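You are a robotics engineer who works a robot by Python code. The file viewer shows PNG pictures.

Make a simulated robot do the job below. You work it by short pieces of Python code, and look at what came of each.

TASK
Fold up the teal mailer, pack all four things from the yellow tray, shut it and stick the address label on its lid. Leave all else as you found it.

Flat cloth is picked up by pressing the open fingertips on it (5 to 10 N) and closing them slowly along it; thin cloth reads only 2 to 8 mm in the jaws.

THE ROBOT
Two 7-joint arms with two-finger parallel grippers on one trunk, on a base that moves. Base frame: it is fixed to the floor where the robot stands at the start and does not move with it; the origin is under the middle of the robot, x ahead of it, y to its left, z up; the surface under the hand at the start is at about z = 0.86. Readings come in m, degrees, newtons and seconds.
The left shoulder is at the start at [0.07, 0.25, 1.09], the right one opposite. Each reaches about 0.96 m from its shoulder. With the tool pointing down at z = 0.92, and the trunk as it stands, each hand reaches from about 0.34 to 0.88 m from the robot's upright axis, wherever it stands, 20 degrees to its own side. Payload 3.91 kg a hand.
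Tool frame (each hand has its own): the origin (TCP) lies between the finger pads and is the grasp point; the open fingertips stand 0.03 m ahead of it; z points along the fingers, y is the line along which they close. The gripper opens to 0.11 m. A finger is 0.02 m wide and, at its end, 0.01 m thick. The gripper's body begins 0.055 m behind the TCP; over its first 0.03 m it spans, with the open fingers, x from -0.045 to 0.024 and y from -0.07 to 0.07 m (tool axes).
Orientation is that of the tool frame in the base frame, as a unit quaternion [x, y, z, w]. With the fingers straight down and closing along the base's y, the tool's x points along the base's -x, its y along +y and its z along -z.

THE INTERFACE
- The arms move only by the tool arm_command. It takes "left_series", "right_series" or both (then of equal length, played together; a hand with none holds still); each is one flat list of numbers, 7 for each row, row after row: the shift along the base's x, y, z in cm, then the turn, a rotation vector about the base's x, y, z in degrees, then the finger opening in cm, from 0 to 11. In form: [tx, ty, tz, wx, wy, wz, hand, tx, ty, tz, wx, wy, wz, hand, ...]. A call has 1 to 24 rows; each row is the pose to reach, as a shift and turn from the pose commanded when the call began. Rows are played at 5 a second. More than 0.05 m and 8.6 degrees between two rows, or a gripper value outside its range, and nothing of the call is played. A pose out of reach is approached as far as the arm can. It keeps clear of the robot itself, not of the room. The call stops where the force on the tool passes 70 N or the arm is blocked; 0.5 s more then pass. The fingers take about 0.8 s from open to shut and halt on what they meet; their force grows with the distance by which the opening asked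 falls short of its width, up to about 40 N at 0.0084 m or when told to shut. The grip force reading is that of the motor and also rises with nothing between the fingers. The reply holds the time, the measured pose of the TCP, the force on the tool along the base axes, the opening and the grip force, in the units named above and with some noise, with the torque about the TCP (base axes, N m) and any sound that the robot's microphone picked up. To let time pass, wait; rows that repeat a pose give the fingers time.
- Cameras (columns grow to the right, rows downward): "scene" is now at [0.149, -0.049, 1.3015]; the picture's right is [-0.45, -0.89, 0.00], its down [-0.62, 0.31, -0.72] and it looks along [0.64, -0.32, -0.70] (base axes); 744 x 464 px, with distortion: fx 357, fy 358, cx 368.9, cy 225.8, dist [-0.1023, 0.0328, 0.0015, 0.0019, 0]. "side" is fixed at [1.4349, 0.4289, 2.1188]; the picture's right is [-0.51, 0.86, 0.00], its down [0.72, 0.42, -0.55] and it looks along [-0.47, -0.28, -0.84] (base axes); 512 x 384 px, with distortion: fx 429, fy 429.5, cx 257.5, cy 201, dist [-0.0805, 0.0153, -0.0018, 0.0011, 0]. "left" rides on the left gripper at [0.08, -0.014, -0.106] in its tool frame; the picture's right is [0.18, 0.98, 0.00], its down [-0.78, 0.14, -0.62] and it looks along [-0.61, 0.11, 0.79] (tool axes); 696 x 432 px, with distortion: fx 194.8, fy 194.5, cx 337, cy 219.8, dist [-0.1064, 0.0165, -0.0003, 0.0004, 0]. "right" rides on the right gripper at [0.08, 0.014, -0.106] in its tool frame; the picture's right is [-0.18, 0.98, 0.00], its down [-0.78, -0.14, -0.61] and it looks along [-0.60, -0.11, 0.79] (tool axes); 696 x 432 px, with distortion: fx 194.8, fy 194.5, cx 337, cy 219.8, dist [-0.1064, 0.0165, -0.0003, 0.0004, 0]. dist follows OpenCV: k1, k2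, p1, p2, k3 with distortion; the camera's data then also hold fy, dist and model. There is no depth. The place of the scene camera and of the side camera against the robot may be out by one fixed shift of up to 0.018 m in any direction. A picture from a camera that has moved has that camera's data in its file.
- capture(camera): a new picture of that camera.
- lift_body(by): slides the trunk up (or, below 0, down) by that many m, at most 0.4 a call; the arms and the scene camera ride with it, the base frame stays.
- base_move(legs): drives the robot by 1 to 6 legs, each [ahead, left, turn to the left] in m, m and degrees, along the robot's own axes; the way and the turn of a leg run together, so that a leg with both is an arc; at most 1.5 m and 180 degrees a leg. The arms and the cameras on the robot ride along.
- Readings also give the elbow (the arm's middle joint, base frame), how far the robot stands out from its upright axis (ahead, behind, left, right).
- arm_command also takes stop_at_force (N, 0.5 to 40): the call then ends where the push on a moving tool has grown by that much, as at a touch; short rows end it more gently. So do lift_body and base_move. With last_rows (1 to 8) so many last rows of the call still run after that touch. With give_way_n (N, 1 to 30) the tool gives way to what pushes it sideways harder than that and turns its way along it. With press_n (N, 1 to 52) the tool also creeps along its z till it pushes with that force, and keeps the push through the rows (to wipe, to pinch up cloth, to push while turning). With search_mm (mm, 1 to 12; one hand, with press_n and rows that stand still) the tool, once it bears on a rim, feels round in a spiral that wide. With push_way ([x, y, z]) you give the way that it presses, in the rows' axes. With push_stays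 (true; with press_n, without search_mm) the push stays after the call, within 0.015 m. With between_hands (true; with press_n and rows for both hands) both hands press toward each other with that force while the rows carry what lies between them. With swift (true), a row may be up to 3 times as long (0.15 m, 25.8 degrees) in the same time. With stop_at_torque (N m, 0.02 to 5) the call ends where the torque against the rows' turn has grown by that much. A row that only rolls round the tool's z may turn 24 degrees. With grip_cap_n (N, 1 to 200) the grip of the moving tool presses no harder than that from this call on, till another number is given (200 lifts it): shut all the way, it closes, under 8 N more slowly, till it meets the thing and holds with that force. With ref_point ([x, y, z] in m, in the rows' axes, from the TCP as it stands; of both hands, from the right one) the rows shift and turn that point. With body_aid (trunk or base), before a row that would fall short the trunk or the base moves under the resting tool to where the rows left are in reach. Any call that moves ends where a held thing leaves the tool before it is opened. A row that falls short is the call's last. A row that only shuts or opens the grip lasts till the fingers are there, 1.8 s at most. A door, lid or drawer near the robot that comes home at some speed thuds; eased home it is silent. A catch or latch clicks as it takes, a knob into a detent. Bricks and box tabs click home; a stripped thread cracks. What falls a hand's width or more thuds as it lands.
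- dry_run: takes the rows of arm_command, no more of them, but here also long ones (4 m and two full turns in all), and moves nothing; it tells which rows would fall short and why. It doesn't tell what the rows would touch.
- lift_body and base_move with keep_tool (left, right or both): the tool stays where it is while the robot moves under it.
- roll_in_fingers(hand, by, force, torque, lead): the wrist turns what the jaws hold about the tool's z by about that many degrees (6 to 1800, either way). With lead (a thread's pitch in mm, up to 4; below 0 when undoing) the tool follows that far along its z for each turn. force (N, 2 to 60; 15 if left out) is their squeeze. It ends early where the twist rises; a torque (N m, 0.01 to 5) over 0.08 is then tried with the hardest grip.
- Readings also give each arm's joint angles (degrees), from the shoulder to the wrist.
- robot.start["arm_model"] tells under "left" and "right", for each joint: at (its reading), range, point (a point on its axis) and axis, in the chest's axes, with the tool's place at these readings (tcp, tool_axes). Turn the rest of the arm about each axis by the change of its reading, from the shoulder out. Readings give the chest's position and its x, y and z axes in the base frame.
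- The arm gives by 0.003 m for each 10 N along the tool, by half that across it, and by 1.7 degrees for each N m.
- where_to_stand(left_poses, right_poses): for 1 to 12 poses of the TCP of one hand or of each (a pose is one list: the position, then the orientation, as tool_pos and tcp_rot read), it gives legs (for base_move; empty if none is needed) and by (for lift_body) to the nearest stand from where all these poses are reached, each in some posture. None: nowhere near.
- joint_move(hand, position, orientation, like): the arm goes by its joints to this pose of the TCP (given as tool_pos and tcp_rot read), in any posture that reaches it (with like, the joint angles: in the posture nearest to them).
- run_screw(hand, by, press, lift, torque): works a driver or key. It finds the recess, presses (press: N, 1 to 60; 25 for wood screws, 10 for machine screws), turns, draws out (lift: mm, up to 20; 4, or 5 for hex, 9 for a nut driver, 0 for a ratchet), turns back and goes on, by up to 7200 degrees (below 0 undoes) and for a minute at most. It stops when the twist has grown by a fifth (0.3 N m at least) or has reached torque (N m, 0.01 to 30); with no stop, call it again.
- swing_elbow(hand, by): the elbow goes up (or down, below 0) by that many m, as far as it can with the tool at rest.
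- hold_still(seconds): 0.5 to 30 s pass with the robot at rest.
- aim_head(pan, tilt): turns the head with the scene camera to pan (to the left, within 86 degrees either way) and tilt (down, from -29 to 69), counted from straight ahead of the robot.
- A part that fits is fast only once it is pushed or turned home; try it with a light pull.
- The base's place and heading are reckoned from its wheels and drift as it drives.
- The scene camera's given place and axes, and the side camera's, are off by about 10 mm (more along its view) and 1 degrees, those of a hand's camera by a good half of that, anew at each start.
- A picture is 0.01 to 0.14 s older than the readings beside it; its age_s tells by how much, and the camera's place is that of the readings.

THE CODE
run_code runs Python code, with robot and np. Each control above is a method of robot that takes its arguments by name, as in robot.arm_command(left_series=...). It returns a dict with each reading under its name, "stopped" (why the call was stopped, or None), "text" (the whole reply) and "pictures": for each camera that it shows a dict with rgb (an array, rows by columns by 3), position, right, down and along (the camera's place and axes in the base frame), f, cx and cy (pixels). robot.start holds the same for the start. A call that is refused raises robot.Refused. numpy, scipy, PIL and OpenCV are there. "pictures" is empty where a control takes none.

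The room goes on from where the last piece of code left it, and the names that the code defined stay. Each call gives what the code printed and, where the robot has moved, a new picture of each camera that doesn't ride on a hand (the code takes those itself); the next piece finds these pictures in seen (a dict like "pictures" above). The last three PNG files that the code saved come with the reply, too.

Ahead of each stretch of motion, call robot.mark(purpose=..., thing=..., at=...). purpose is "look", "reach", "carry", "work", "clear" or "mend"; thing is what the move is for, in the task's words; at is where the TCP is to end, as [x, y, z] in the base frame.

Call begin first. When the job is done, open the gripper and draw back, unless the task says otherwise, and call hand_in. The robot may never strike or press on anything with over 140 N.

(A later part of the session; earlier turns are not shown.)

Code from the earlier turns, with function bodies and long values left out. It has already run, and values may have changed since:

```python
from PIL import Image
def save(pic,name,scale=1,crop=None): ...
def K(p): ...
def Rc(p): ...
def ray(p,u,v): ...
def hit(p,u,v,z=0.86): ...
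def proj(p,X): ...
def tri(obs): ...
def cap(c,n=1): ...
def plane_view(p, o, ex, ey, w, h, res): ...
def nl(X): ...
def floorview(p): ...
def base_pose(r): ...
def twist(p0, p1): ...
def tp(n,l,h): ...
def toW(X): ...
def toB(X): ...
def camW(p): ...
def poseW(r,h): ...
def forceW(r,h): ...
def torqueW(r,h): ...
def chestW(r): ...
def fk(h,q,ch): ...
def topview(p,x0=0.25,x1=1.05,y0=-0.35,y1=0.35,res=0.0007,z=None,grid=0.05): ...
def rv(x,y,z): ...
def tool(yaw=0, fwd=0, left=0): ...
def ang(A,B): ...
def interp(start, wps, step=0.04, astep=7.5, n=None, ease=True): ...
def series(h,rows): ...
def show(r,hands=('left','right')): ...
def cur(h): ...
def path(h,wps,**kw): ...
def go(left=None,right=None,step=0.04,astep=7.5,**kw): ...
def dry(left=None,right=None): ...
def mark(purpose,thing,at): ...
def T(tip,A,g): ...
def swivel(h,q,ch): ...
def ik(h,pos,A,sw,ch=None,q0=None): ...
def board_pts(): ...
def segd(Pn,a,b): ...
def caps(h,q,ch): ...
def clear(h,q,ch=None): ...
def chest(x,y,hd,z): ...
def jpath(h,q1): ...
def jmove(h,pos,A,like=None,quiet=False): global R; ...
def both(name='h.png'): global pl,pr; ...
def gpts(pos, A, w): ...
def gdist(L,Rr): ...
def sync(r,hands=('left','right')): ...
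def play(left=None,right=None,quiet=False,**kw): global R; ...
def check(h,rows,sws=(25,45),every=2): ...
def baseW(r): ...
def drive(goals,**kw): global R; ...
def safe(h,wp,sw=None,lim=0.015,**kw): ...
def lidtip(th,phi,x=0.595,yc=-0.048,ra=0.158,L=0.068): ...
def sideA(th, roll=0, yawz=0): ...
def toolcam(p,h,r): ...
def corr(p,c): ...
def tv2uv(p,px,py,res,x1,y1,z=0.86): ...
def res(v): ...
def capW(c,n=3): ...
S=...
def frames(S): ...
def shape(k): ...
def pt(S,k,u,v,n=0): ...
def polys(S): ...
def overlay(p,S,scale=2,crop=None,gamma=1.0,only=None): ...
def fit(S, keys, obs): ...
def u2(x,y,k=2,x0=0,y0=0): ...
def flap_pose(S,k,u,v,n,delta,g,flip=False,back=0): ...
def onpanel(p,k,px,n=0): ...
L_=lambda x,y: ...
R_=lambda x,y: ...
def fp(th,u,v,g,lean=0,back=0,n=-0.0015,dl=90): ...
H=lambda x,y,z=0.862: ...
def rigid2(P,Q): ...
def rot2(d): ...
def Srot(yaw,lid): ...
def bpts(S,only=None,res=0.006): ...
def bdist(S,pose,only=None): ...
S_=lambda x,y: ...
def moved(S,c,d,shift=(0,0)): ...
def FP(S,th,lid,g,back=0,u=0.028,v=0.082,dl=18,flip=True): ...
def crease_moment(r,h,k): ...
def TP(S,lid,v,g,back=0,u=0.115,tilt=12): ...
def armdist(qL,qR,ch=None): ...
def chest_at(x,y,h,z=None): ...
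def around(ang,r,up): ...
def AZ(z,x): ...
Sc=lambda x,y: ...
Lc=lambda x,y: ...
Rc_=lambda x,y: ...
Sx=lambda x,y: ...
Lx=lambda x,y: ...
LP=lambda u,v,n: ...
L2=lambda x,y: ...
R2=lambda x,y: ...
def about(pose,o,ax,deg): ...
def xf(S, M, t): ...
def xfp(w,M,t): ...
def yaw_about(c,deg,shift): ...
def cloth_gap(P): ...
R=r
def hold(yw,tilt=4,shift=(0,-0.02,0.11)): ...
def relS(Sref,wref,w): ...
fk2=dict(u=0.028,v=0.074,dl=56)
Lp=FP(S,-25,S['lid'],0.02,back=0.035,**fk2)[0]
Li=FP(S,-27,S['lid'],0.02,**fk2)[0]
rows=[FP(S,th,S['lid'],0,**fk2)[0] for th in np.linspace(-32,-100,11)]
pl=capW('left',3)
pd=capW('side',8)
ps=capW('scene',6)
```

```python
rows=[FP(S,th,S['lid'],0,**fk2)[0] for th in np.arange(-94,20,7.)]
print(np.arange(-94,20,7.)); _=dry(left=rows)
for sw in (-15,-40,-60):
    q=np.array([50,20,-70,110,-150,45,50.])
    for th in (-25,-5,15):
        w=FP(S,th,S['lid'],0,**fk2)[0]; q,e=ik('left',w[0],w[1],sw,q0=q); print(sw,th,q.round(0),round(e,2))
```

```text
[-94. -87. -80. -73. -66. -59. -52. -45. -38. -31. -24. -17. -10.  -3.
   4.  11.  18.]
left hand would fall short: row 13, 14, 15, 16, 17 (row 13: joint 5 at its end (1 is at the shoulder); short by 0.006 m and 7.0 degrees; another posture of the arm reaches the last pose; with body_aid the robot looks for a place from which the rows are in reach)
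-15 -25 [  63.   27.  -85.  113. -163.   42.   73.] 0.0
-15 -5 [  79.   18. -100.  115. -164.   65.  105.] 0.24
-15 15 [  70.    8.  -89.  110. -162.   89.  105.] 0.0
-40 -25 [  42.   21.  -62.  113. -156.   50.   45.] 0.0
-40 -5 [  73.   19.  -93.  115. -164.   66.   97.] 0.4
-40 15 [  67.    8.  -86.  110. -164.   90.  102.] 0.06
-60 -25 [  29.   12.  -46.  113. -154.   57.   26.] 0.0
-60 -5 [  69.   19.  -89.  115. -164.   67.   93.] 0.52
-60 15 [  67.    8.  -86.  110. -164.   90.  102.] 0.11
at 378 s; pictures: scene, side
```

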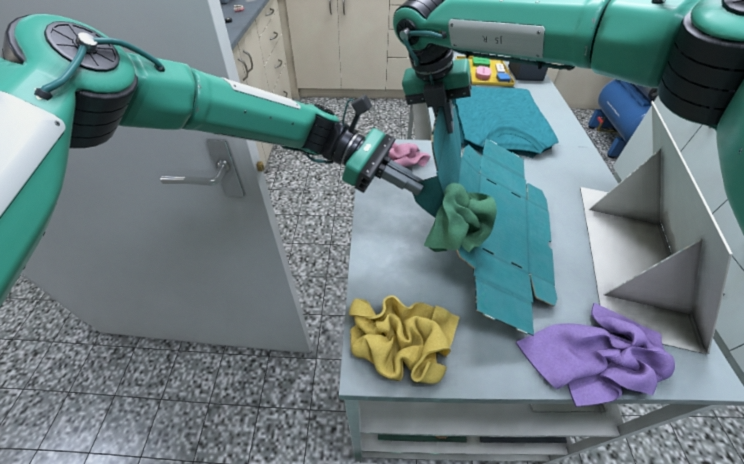

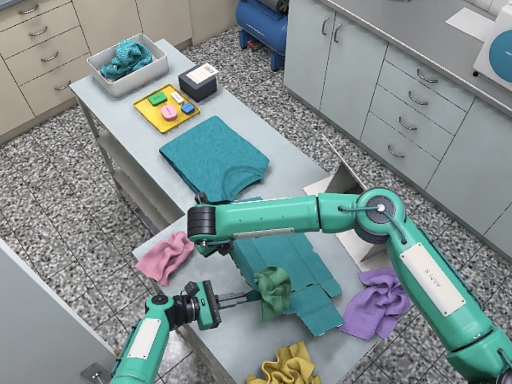

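```python
rows=[FP(S,th,S['lid'],0,**fk2)[0] for th in (-95,-88,-81,-74,-70)]
r=play(left=rows,quiet=True); S['dustN']=-70; print('M',crease_moment(R,'left','dustN'),forceW(R,'left').round(1))
rows=[FP(S,th,S['lid'],0,**fk2)[0] for th in (-65,-58,-51,-44,-37,-31,-27)]
r=play(left=rows); S['dustN']=-27; print('M',crease_moment(R,'left','dustN'))
pl=capW('left',3); ps=capW('scene',3)
Image.fromarray(np.vstack([overlay(pl,S,2,(0,0,696,300),gamma=0.8,only=['lid','dustN','tuck']),np.hstack([overlay(ps,None,6,(400,150,516,265),gamma=0.8),overlay(pl,None,6,(290,100,406,215),gamma=0.8)])])).save('a.png')
```

```text
M 0.1282689207646997 [1.9 2.2 2.4]
t 380.7 stopped: None
  left tcp [0.564  0.0867 1.0698] tip [0.5813 0.0654 1.0576] z [ 0.58 -0.71 -0.41] F [-2.8  0.7  0.7] T [ 0.19 -0.46  0.04] w 0.002 gf 39.8 
     elbow [0.35 0.57 1.09] [53.2, 26.3, -74.0, 113.4, -157.8, 42.9, 57.2]
  >> left joints allow a turn about the tool's z of: [250.0, -160.0]
M 0.0007439035941903281
at 381 s; pictures: scene, side, a.png
```

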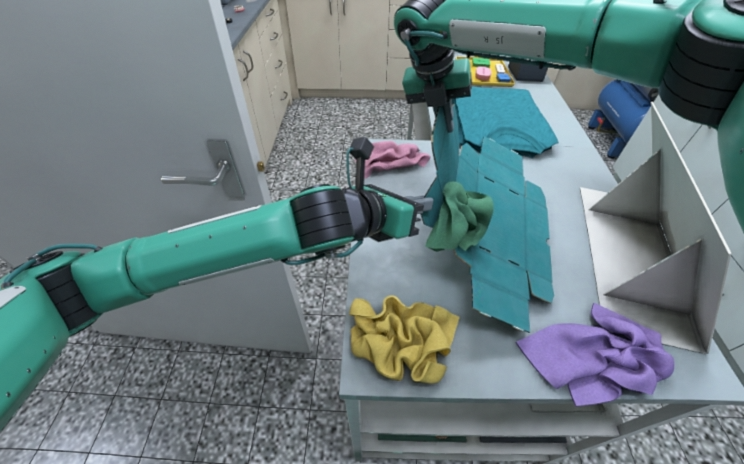

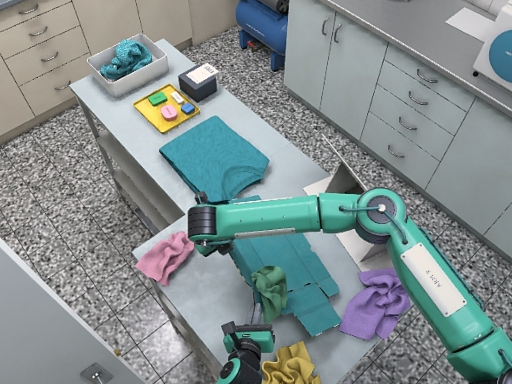

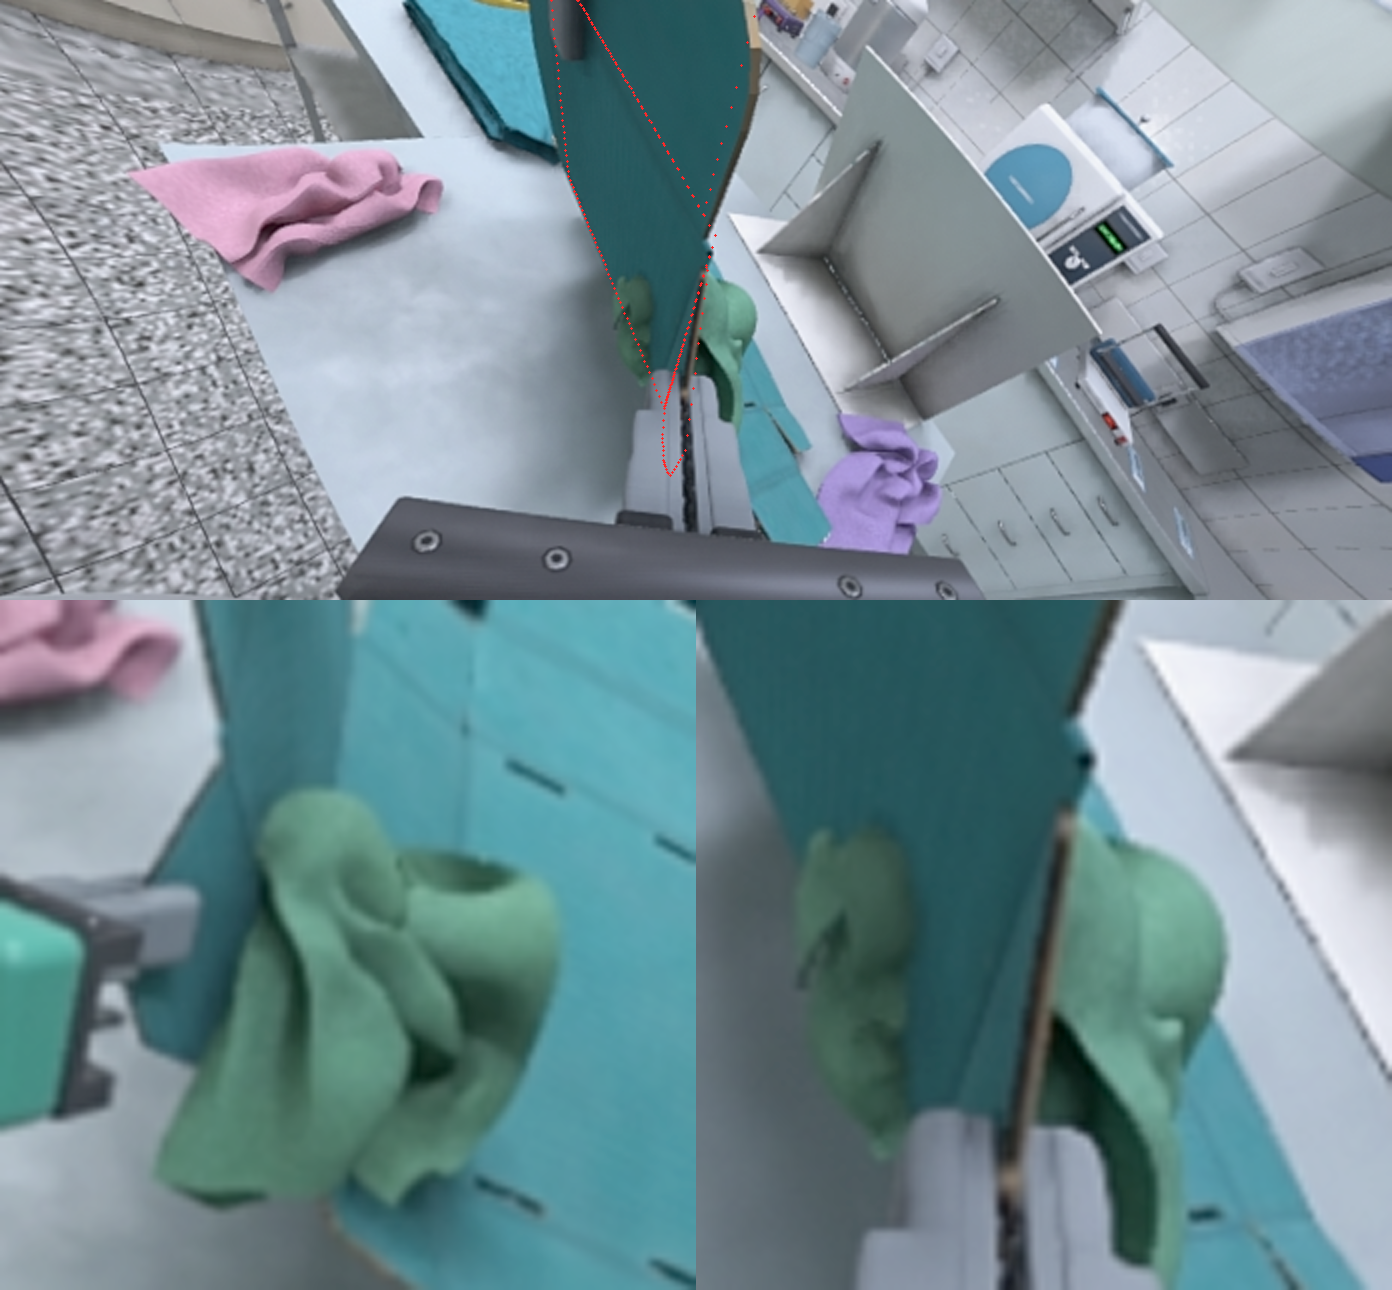

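```python
rows=[FP(S,-27,S['lid'],0.007,**fk2)[0]]+[FP(S,th,S['lid'],0.008,u=0.03,v=0.078,dl=d)[0] for th,d in ((-22,51),(-16,47),(-10,43),(-4,40),(2,38),(8,37))]
_=dry(left=rows)
r=play(left=rows,quiet=True)
w=FP(S,4,S['lid'],0.04,u=0.03,v=0.078,dl=37,back=0.05)[0]
mark('clear','teal mailer dust flap',w[0])
r=go(left=[FP(S,5,S['lid'],0.03,u=0.03,v=0.078,dl=37,back=0.01)[0],w],step=0.025)
S['dustN']=-5
pl=capW('left',4); ps=capW('scene',4)
Image.fromarray(np.vstack([overlay(pl,S,2,(0,0,696,300),gamma=0.8,only=['lid','dustN','tuck']),np.hstack([overlay(ps,None,6,(400,150,516,265),gamma=0.8),overlay(pl,None,6,(290,80,406,195),gamma=0.8)])])).save('a.png')
```

```text
every row is in reach
t 384.8 stopped: None
  left tcp [0.531  0.0841 1.1272] tip [0.5466 0.0734 1.1039] z [ 0.52 -0.36 -0.78] F [ 0.3  0.2 -0.7] T [0.01 0.   0.02] w 0.0398 gf 0.0 
     elbow [0.41 0.49 1.14] [62.8, 13.9, -68.3, 115.6, -140.8, 88.9, 79.2]
  >> left joints allow a turn about the tool's z of: [350.0, -120.0]
at 385 s; pictures: scene, side, a.png
```

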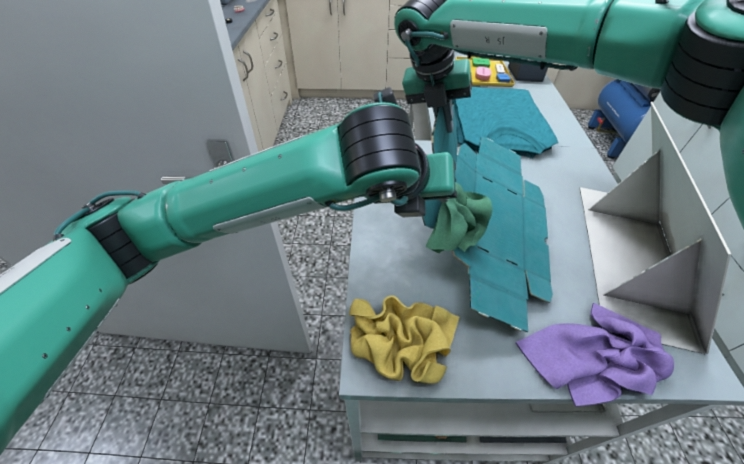

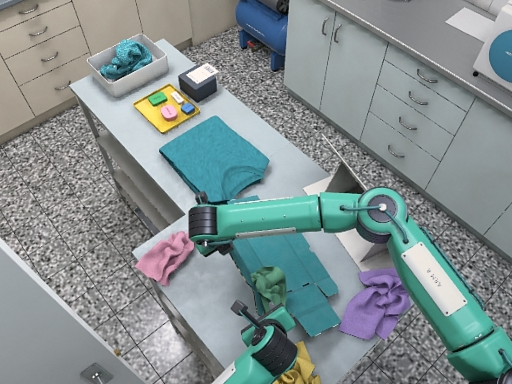

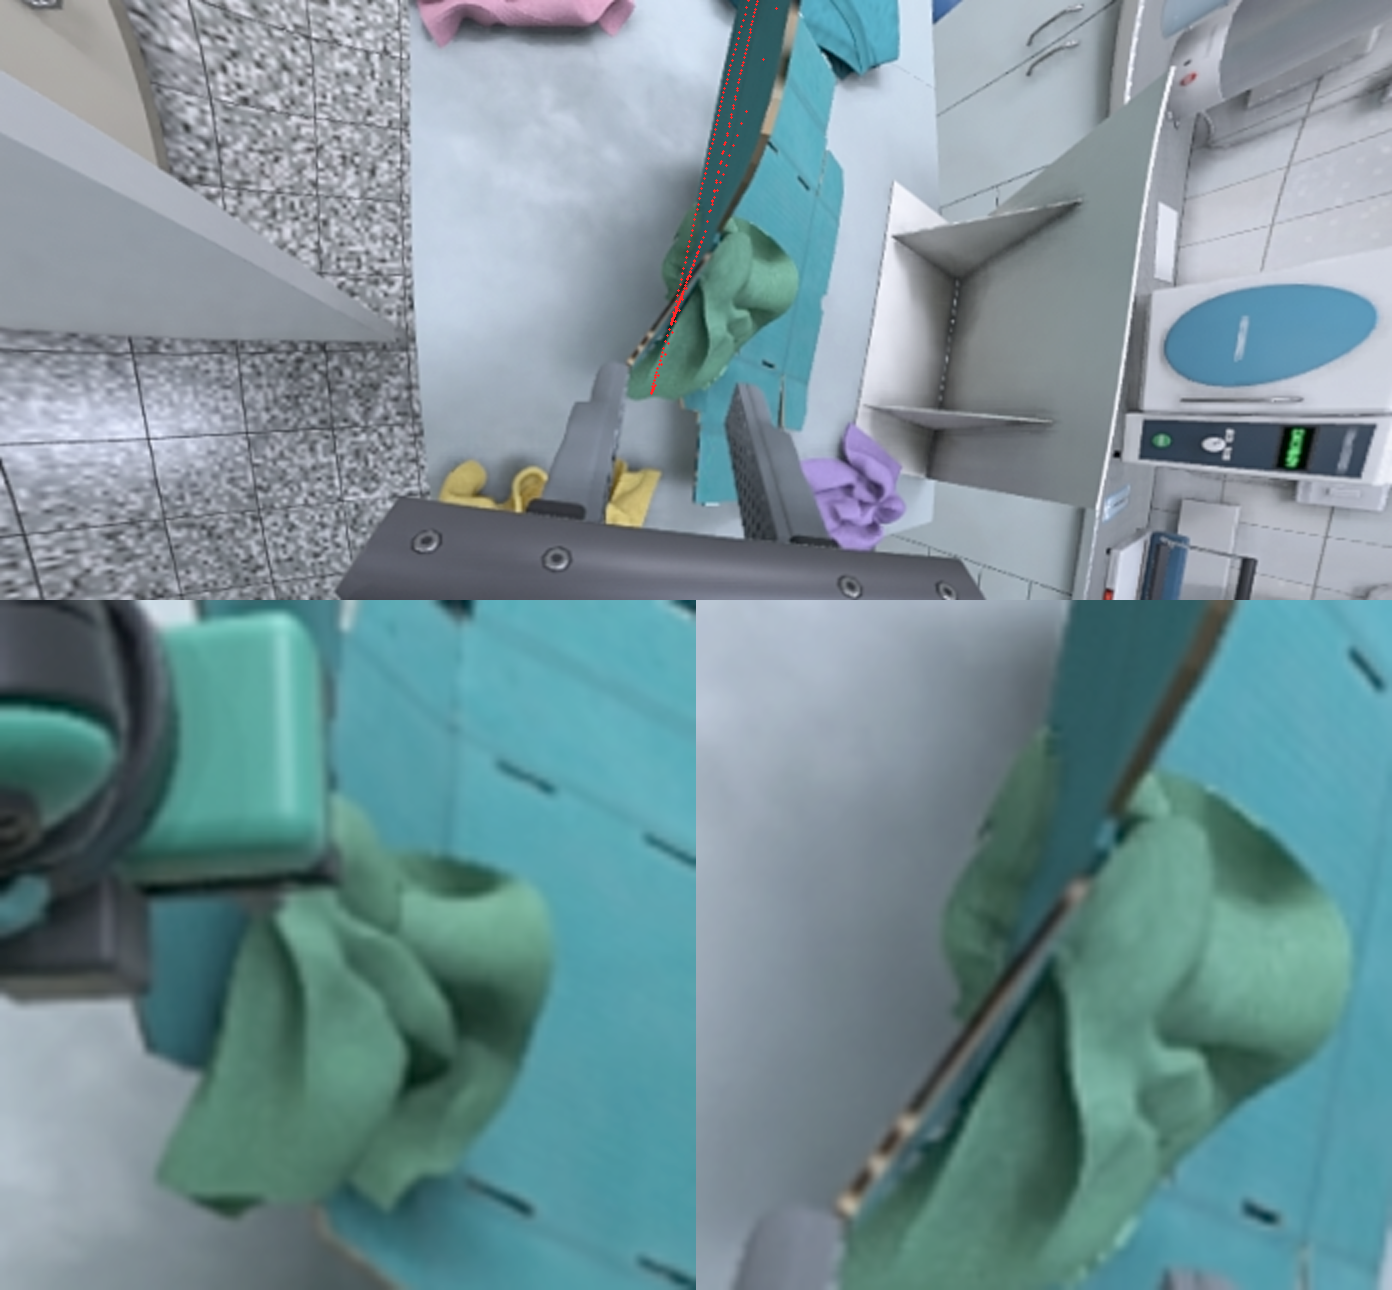

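```python
S['dustN']=-22; o,Ul,Vl2,Nl=frames(S)['lid']
Sx=lambda x,y:(ps,*u2(x,y-600,6,400,150)); Lx=lambda x,y:(pl,*u2(x-696,y-600,6,290,80))
for nm,a,b in (('r1',(278,915),(1068,990)),('r2',(303,975),(1078,1085)),('r3',(305,1040),(1088,1170)),('elbow',(405,1050),(1150,1140)),('bump',(455,1060),(1205,1085)),('dimple',(335,905),(1155,1030)),('C1',(160,1175),(845,1280))):
    X,e=tri([Sx(*a),Lx(*b)]); print(nm,X.round(3),np.round(e,4),'lid uvn',(np.array([Ul,Vl2,Nl])@(X-o)).round(3))
print(Ul,Vl2,Nl,pt(S,'lid',0.085,-0.1))
```

```text
r1 [0.606 0.024 1.038] [0.0006 0.0006] lid uvn [ 0.046 -0.089  0.012]
r2 [0.59  0.017 1.029] [0.0003 0.0003] lid uvn [ 0.034 -0.103  0.02 ]
r3 [0.573 0.015 1.022] [0.0033 0.0033] lid uvn [ 0.025 -0.119  0.024]
elbow [ 0.584 -0.017  1.003] [0.0006 0.0006] lid uvn [-0.002 -0.1    0.044]
bump [ 0.6   -0.043  0.983] [0.0029 0.0029] lid uvn [-0.027 -0.077  0.058]
dimple [0.597 0.012 1.051] [0.0006 0.0006] lid uvn [ 0.053 -0.095  0.03 ]
C1 [0.552 0.054 0.98 ] [0.0021 0.0021] lid uvn [-0.005 -0.149 -0.02 ]
[0.086  0.3043 0.9487] [ 0.9657 -0.2596 -0.0043] [-0.2449 -0.9165  0.3162] [0.6022 0.0499 1.0712]
at 385 s; pictures: none, as the robot has not moved
```

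```python
AK2=AZ(0.60*Vl2-0.80*Ul-0.08*Nl,Vl2+Ul)
g0=LP(0.028,-0.098,0.026)
wp=[T(g0-0.06*AK2[:,2]+0.004*Nl,AK2,0.03),T(g0,AK2,0.03)]
rows=path('left',wp,step=0.02); print([bdist(S,w,['lid','tuck','dustN'])[0] for w in rows],min(gdist(w,cur('right')) for w in rows)); safe('left',wp); _=dry(left=rows)
q,e=ik('left',wp[-1][0],wp[-1][1],-20); print(q.round(0),armdist(q,R['right_joint angles']))
mark('reach','green cloth',wp[-1][0])
go(left=wp,step=0.02,quiet=True)
r=play(left=[T(g0,AK2,0)]*2)
both('a.png')
```

```text
[0.014, 0.004, 0.007, 0.014, 0.008, 0.002, 0.002, 0.002] 0.076
safe left clear 0.248 ik trouble False q [  60.    5.  -75.   98. -148.   80.   75.]
every row is in reach
[  67.    7.  -82.   98. -143.   75.   81.] 0.063
t 392.1 stopped: None
  left tcp [0.577  0.0182 1.0472] tip [0.5928 0.0086 1.0236] z [ 0.53 -0.32 -0.79] F [-0.6  1.9  0.7] T [ 0.03 -0.01  0.07] w 0.0031 gf 17.1 
     elbow [0.41 0.44 1.12] [60.6, 5.4, -75.0, 98.3, -147.9, 80.0, 75.4]
  >> left joints allow a turn about the tool's z of: [280.0, -110.0]
at 392 s; pictures: scene, side, a.png
```

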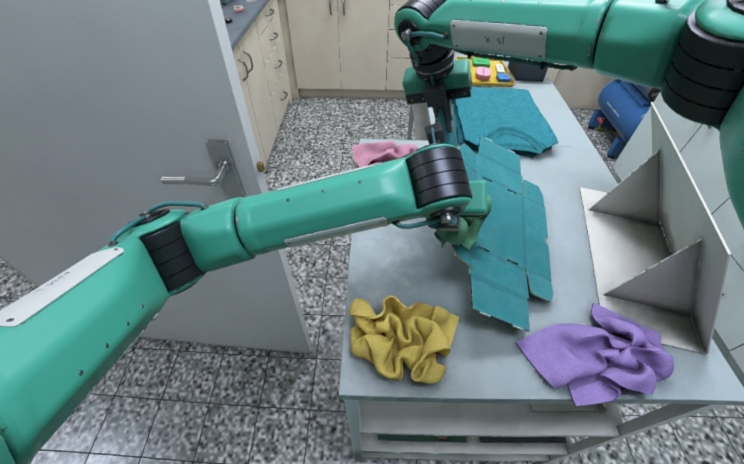

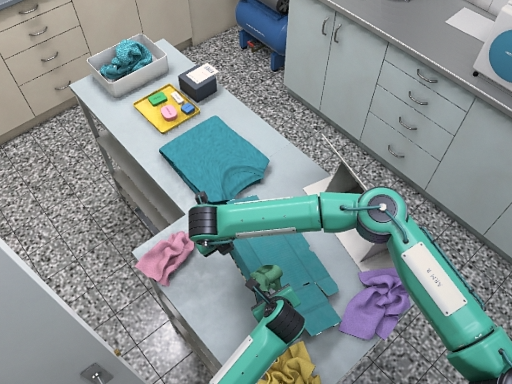

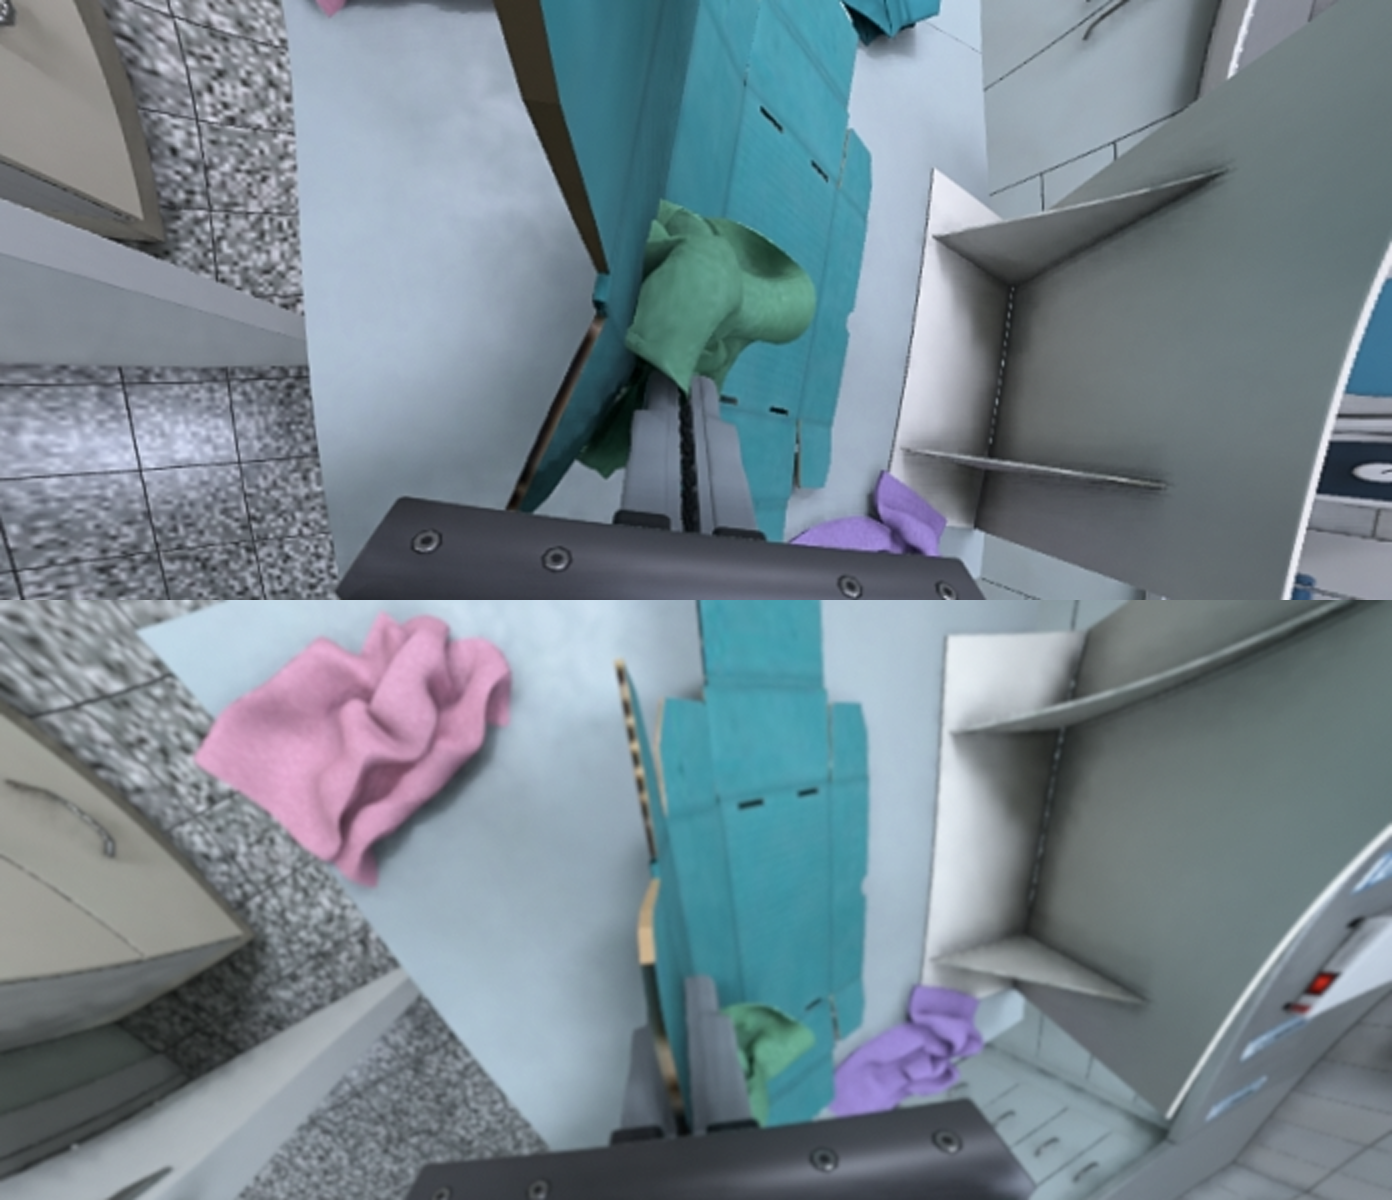

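```python
mark('work','green cloth off the mailer',LP(0.06,-0.115,0.05))
r=go(left=[T(LP(0.045,-0.112,0.045),AK2,0)],step=0.008,stop_at_force=4)
show(R,('right',))
pl=capW('left',5); Image.fromarray(overlay(pl,None,8,(270,90,430,230),gamma=0.8)).save('a.png')
```

```text
t 393.5 stopped: stopped in row 3 (left hand): the force on the tool changed by as much as was asked; the commanded pose now lies on the row's line, as far along as the tool got
  left tcp [0.5733 0.0145 1.0564] tip [0.589  0.0048 1.0328] z [ 0.52 -0.32 -0.79] F [ 1.8  2.2 -1.1] T [-0.02  0.03  0.04] w 0.0031 gf 16.3 
     elbow [0.41 0.43 1.12] [61.0, 4.9, -74.7, 98.9, -147.7, 81.1, 75.9]
  >> left joints allow a turn about the tool's z of: [290.0, -110.0]
  >> stopped in row 3 (left hand): the force on the tool changed by as much as was asked; the commanded pose now lies on the row's line, as far along as the tool got
t 393.5 stopped: stopped in row 3 (left hand): the force on the tool changed by as much as was asked; the commanded pose now lies on the row's line, as far along as the tool got
  right tcp [0.7415 0.0268 1.1232] tip [0.7435 0.0172 1.0949] z [ 0.07 -0.32 -0.94] F [-1.8 -2.3  0.1] T [-0.09  0.23  0.16] w 0.0024 gf 39.6 
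     elbow [ 0.46 -0.17  1.37] [99.8, 15.8, -108.9, 65.5, -90.0, 91.0, 61.2]
  >> left joints allow a turn about the tool's z of: [290.0, -110.0]
  >> stopped in row 3 (left hand): the force on the tool changed by as much as was asked; the commanded pose now lies on the row's line, as far along as the tool got
at 394 s; pictures: scene, side, a.png
```

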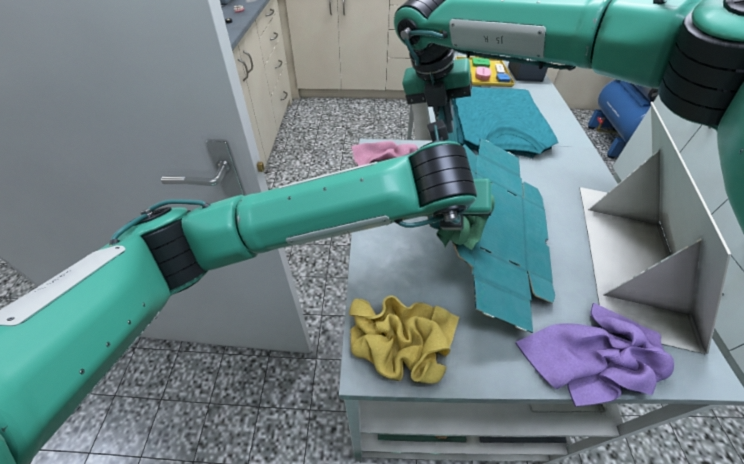

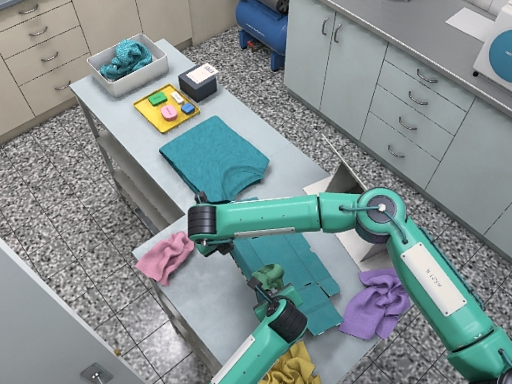

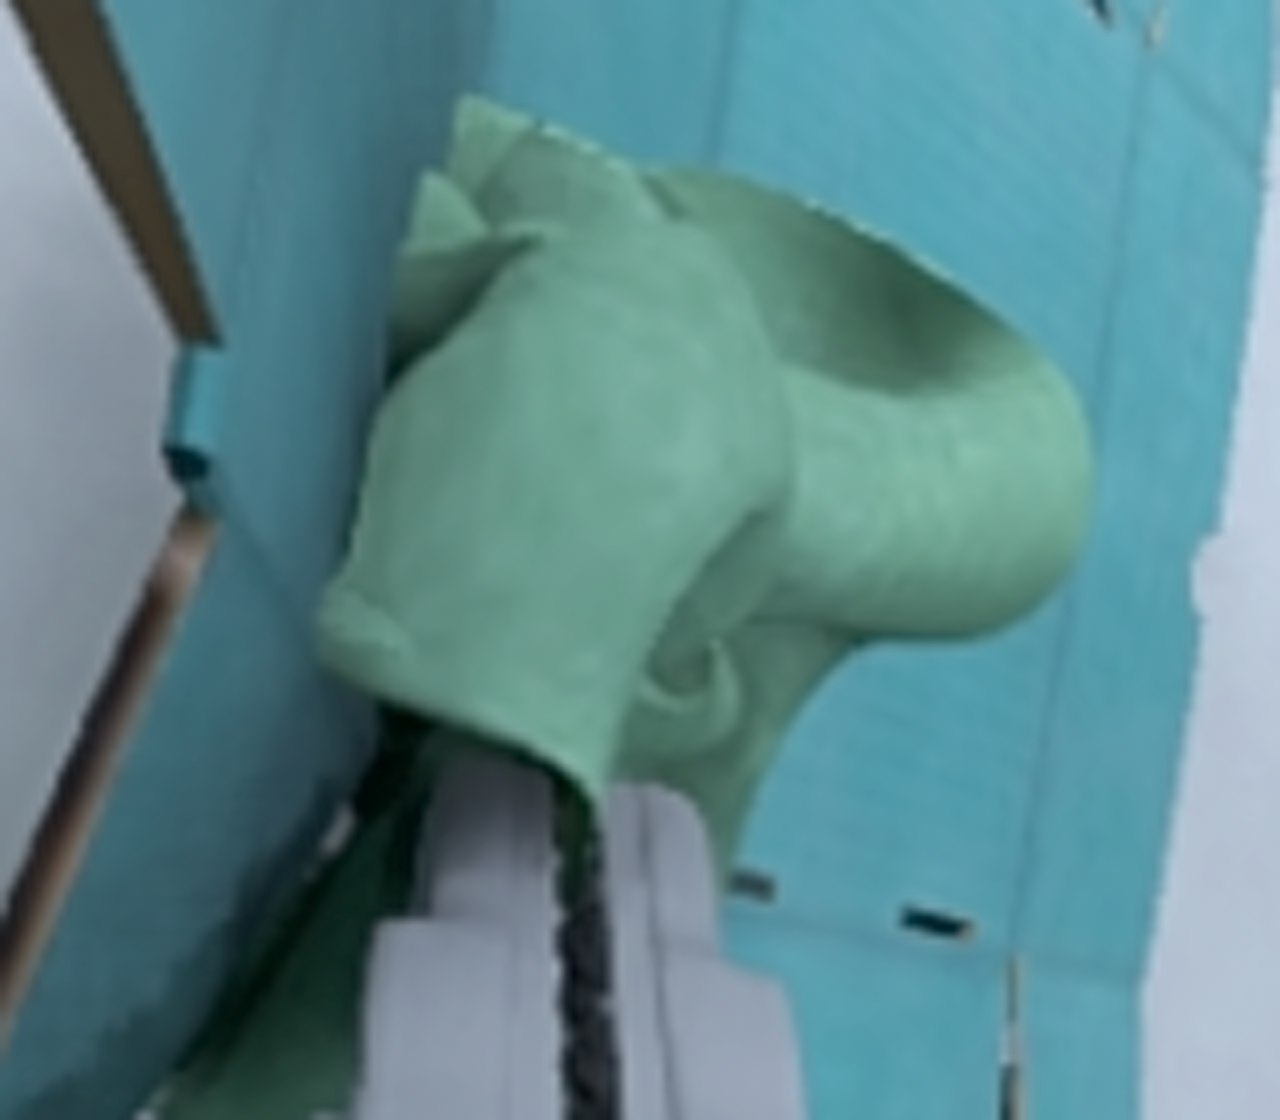

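```python
wp=[T(LP(0.055,-0.108,0.018),AK2,0),T(LP(0.09,-0.112,0.012),AK2,0),T(LP(0.125,-0.12,0.008),AK2,0)]
q=np.array(R['left_joint angles'])
for w in wp:
    q,e=ik('left',w[0],w[1],-25,q0=q); print(q.round(0),round(e,2),armdist(q,R['right_joint angles']),gdist(w,cur('right')),bdist(S,w,['lid','tuck','dustN'])[0])
r=go(left=wp,step=0.012,stop_at_force=7); show(R,('right',))
print('F lid',(np.array([Ul,Vl2,Nl])@forceW(R,'left')).round(1))
pl=capW('left',4); Image.fromarray(overlay(pl,None,5,(230,60,470,260),gamma=0.8)).save('a.png')
```

```text
[  65.    8.  -76.  102. -144.   80.   78.] 0.0 0.061 0.072 0.002
[  67.   10.  -74.  105. -141.   83.   77.] 0.0 0.045 0.059 0.002
[  69.   12.  -71.  107. -138.   86.   76.] 0.0 0.04 0.061 0.012
t 396.6 stopped: stopped in row 6 (left hand): the force on the tool changed by as much as was asked; the commanded pose now lies on the row's line, as far along as the tool got
  left tcp [0.5712 0.0489 1.0928] tip [0.587  0.0391 1.0692] z [ 0.52 -0.33 -0.79] F [-0.2 -1.6 -1.2] T [-0.04  0.05 -0.04] w 0.0025 gf 15.3 
     elbow [0.42 0.46 1.13] [63.0, 9.2, -71.6, 104.6, -143.7, 84.1, 74.4]
  >> left joints allow a turn about the tool's z of: [320.0, -120.0]
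  >> stopped in row 6 (left hand): the force on the tool changed by as much as was asked; the commanded pose now lies on the row's line, as far along as the tool got
t 396.6 stopped: stopped in row 6 (left hand): the force on the tool changed by as much as was asked; the commanded pose now lies on the row's line, as far along as the tool got
  right tcp [0.7415 0.03   1.1277] tip [0.743  0.0209 1.0992] z [ 0.05 -0.3  -0.95] F [1.2 0.9 1.1] T [ 0.15  0.16 -0.2 ] w 0.0024 gf 40.0 
     elbow [ 0.47 -0.17  1.37] [99.7, 15.6, -108.2, 64.4, -88.7, 91.7, 61.3]
  >> left joints allow a turn about the tool's z of: [320.0, -120.0]
  >> stopped in row 6 (left hand): the force on the tool changed by as much as was asked; the commanded pose now lies on the row's line, as far along as the tool got
F lid [-1.7  0.2  1.2]
at 397 s; pictures: scene, side, a.png
```

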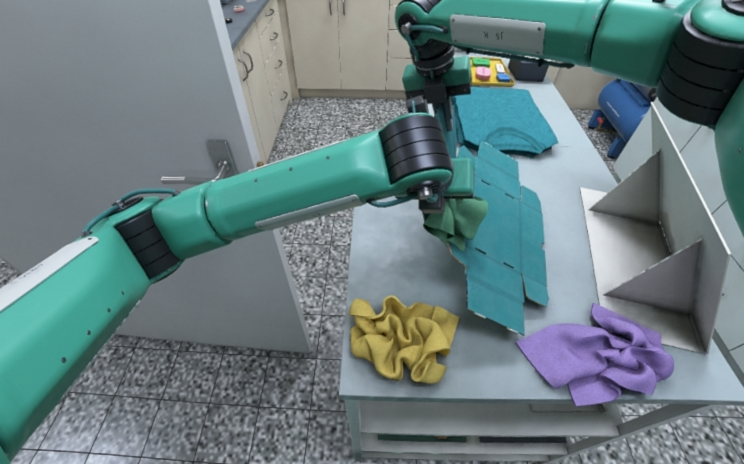

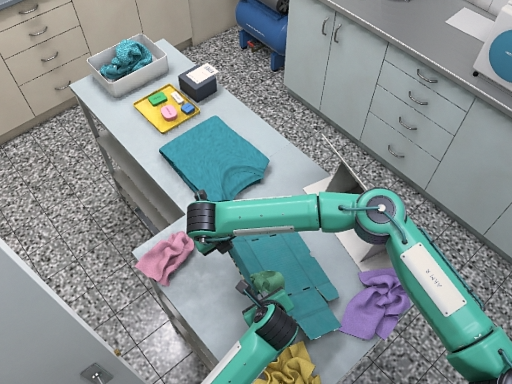

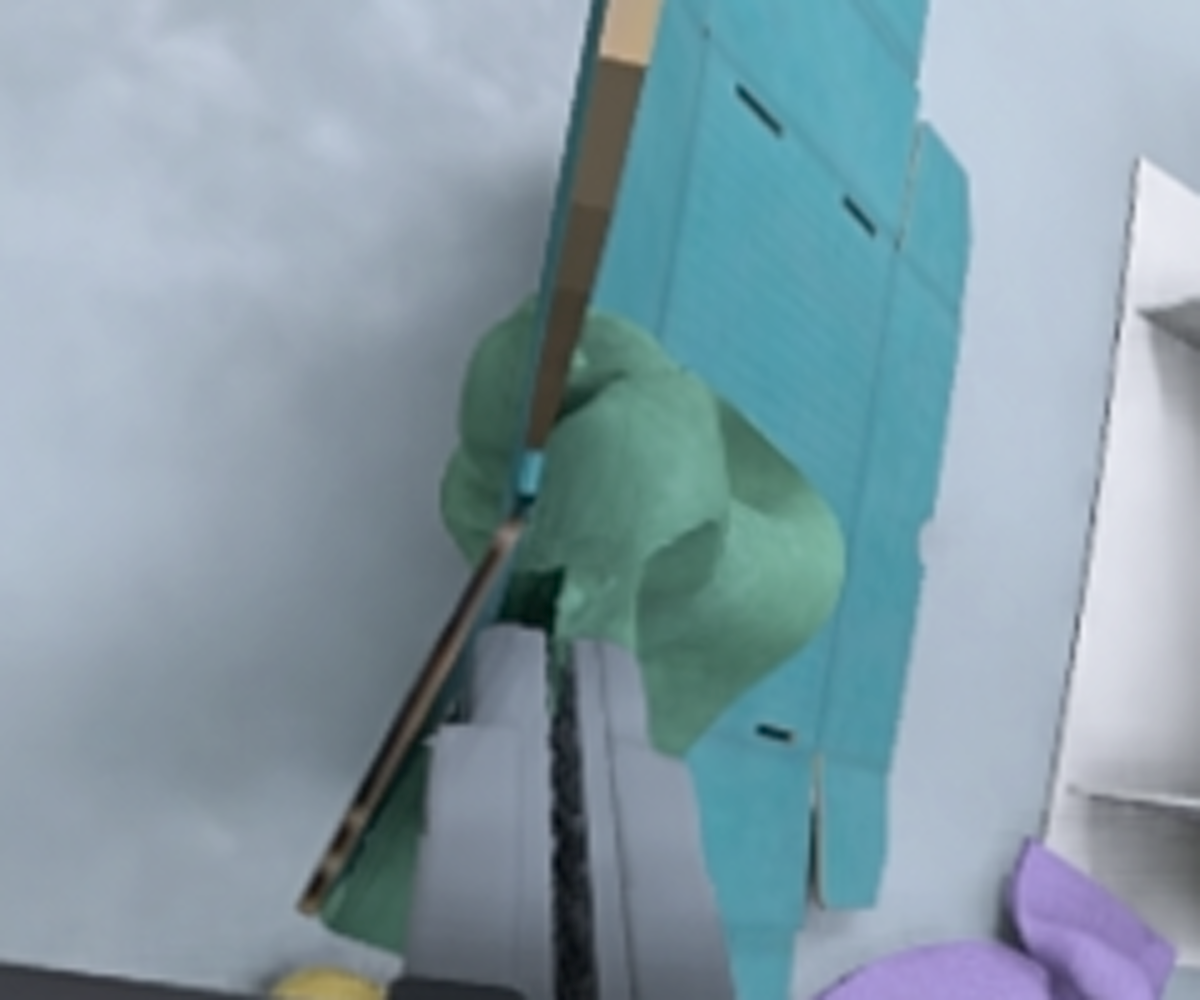

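```python
import inspect
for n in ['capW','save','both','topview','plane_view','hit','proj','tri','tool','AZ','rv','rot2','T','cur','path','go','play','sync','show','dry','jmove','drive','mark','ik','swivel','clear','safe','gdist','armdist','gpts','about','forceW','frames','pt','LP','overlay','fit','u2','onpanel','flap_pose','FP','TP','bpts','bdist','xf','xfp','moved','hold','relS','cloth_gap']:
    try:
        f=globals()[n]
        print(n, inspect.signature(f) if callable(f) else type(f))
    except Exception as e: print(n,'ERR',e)
print(S)
both('a.png')
ps=capW('scene','s.png')
```

```text
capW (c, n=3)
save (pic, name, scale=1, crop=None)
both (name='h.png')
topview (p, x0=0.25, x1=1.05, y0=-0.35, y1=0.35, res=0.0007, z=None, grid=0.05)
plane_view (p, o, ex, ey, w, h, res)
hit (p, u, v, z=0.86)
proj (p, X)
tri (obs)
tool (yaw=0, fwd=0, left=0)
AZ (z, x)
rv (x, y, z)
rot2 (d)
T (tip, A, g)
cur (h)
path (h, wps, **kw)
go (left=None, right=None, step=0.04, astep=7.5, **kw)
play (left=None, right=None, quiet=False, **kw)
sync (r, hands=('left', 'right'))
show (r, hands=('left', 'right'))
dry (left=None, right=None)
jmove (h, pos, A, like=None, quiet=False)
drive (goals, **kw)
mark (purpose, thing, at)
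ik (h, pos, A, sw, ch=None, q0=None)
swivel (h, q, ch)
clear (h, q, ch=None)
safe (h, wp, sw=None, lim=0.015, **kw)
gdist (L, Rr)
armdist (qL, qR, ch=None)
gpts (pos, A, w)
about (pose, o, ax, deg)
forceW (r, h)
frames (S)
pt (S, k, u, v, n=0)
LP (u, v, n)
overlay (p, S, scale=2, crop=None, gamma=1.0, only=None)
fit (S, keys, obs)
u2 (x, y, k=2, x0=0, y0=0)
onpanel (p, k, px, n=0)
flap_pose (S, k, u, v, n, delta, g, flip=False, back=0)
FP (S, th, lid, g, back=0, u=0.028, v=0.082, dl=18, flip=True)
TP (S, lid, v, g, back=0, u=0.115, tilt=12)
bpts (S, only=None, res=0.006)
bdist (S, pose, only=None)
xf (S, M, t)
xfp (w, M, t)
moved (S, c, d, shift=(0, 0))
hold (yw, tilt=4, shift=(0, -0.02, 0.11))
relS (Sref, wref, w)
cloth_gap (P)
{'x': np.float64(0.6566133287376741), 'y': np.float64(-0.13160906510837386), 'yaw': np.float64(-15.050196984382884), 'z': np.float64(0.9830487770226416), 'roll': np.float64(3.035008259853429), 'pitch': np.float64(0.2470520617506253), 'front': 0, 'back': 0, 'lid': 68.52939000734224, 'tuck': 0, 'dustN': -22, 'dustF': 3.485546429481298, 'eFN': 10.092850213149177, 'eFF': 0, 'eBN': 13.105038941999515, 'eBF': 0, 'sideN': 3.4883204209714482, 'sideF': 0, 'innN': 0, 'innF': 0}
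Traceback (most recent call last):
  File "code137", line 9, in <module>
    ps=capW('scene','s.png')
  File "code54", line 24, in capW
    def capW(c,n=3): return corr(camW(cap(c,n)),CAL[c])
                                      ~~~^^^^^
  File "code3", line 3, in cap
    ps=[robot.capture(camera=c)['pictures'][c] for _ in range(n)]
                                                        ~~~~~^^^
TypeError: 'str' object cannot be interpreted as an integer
at 397 s; pictures: a.png
```

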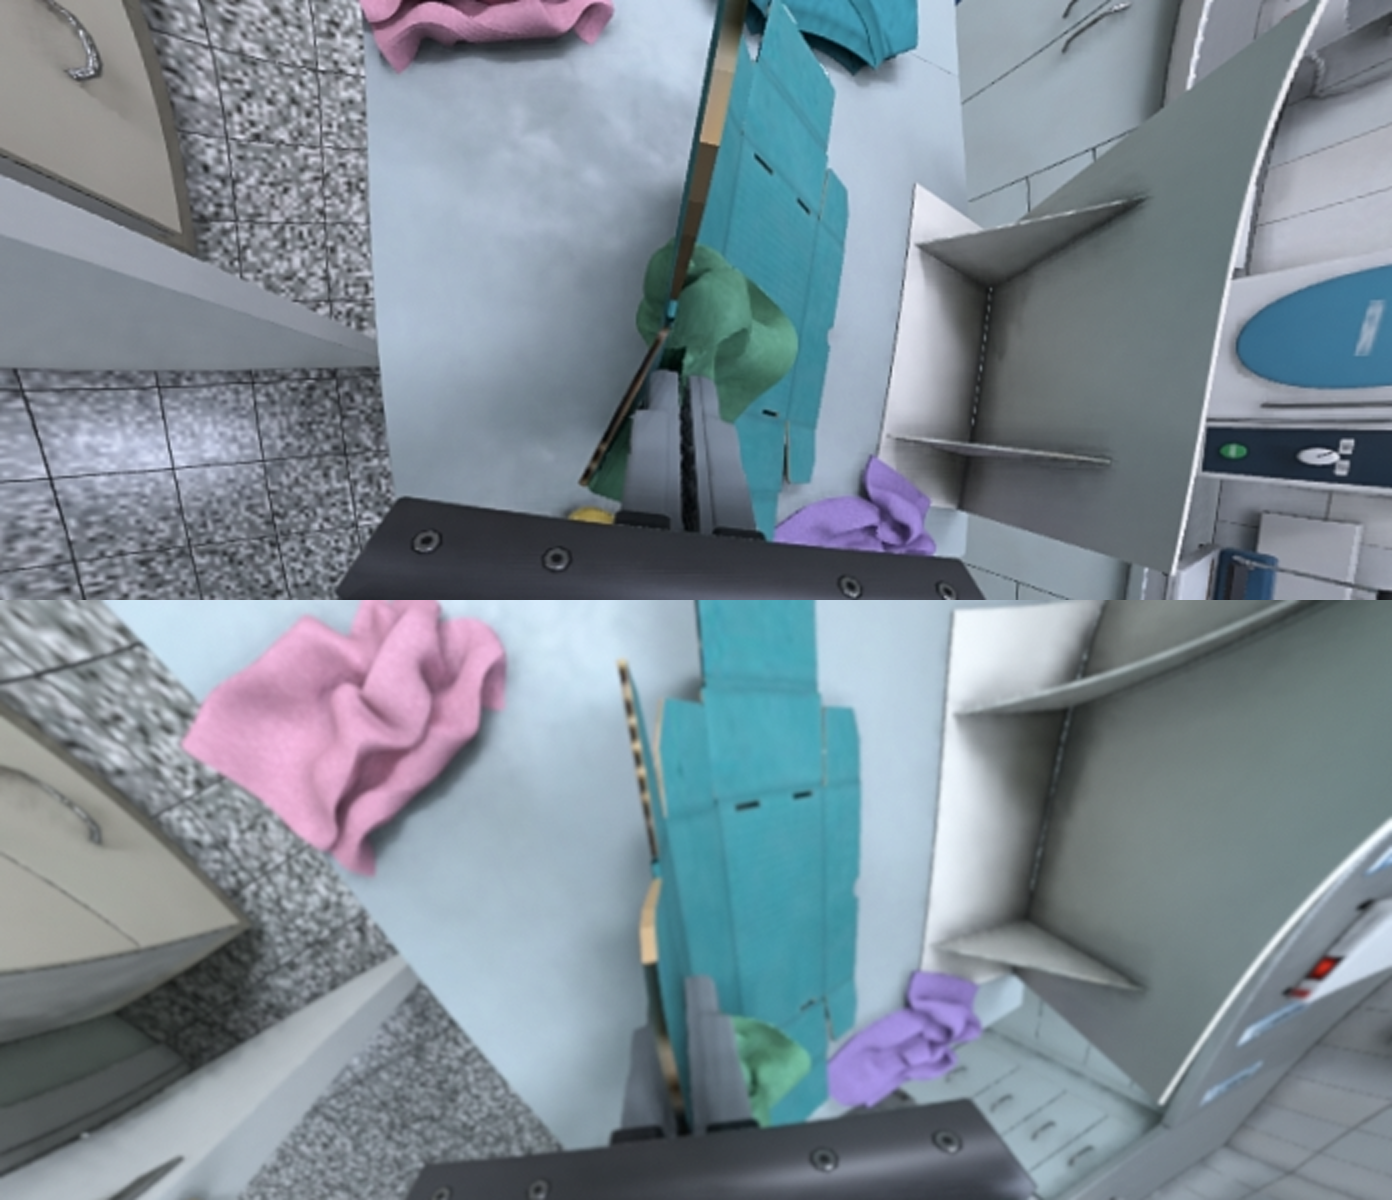

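```python
ps=capW('scene'); save(ps,'s.png',2)
sd=capW('side'); save(sd,'d.png',2)
save(pl,'l.png',5,crop=(260,100,460,280)) 
for h in ['left','right']:
    print(h,cur(h))
print(R.keys() if isinstance(R,dict) else R)
print(R['text'] if 'text' in R else '')
```

```text
left (array([0.5712, 0.0489, 1.0928]), array([[ 0.828 , -0.2005,  0.5237],
       [-0.0216, -0.9446, -0.3274],
       [ 0.5603,  0.2597, -0.7865]]), np.float64(0.0))
right (array([0.7426, 0.029 , 1.1231]), array([[ 0.9724, -0.2169,  0.0862],
       [-0.1791, -0.9301, -0.3207],
       [ 0.1498,  0.2964, -0.9433]]), np.float64(0.0))
dict_keys(['stopped', 'text', 't', 'left_tool_pos', 'left_tcp_rot', 'left_force', 'left_wrist_torque', 'left_width', 'left_gripper_force', 'left_joint angles', 'left_elbow', 'right_tool_pos', 'right_tcp_rot', 'right_force', 'right_wrist_torque', 'right_width', 'right_gripper_force', 'right_joint angles', 'right_elbow', "left joints allow a turn about the tool's z of", 'trunk travel left (down, up)', 'robot x, y, heading', 'stands out', 'chest position', 'chest axes', 'head pan, tilt', 'stopped in row 6 (left hand)', 'pictures'])
t: 396.6
left_tool_pos: [1.0747, 0.2572, 1.0928]
left_tcp_rot: [-0.507, 0.798, -0.043, -0.324]
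left_force: [-1.5, 0.7, -1.2]
left_wrist_torque: [0.06, 0.02, -0.04]
left_width: 0.0025
left_gripper_force: 15.3
left_joint angles: [63.0, 9.2, -71.6, 104.6, -143.7, 84.1, 74.4]
left_elbow: [1.5162, 0.2757, 1.1344]
right_tool_pos: [1.0041, 0.1011, 1.1277]
right_tcp_rot: [-0.493, 0.856, 0.098, -0.121]
right_force: [0.5, -1.4, 1.1]
right_wrist_torque: [0.11, -0.19, -0.2]
right_width: 0.0024
right_gripper_force: 40.0
right_joint angles: [99.7, 15.6, -108.2, 64.4, -88.7, 91.7, 61.3]
right_elbow: [0.8965, 0.4221, 1.3715]
left joints allow a turn about the tool's z of: [320.0, -120.0]
trunk travel left (down, up): [-0.744, 0.196]
robot x, y, heading: [1.3489, 0.7683, -105.6]
stands out: [0.834, 0.29, 0.363, 0.425]
chest position: [1.3453, 0.7628, 1.3082]
chest axes: [[-0.2728, -0.962, -0.0047], [0.9621, -0.2729, 0.0005], [-0.0018, -0.0044, 1.0]]
head pan, tilt: [0.0, 50.0]
stopped in row 6 (left hand): the force on the tool changed by as much as was asked; the commanded pose now lies on the row's line, as far along as the tool got
at 397 s; pictures: s.png, d.png, l.png
```

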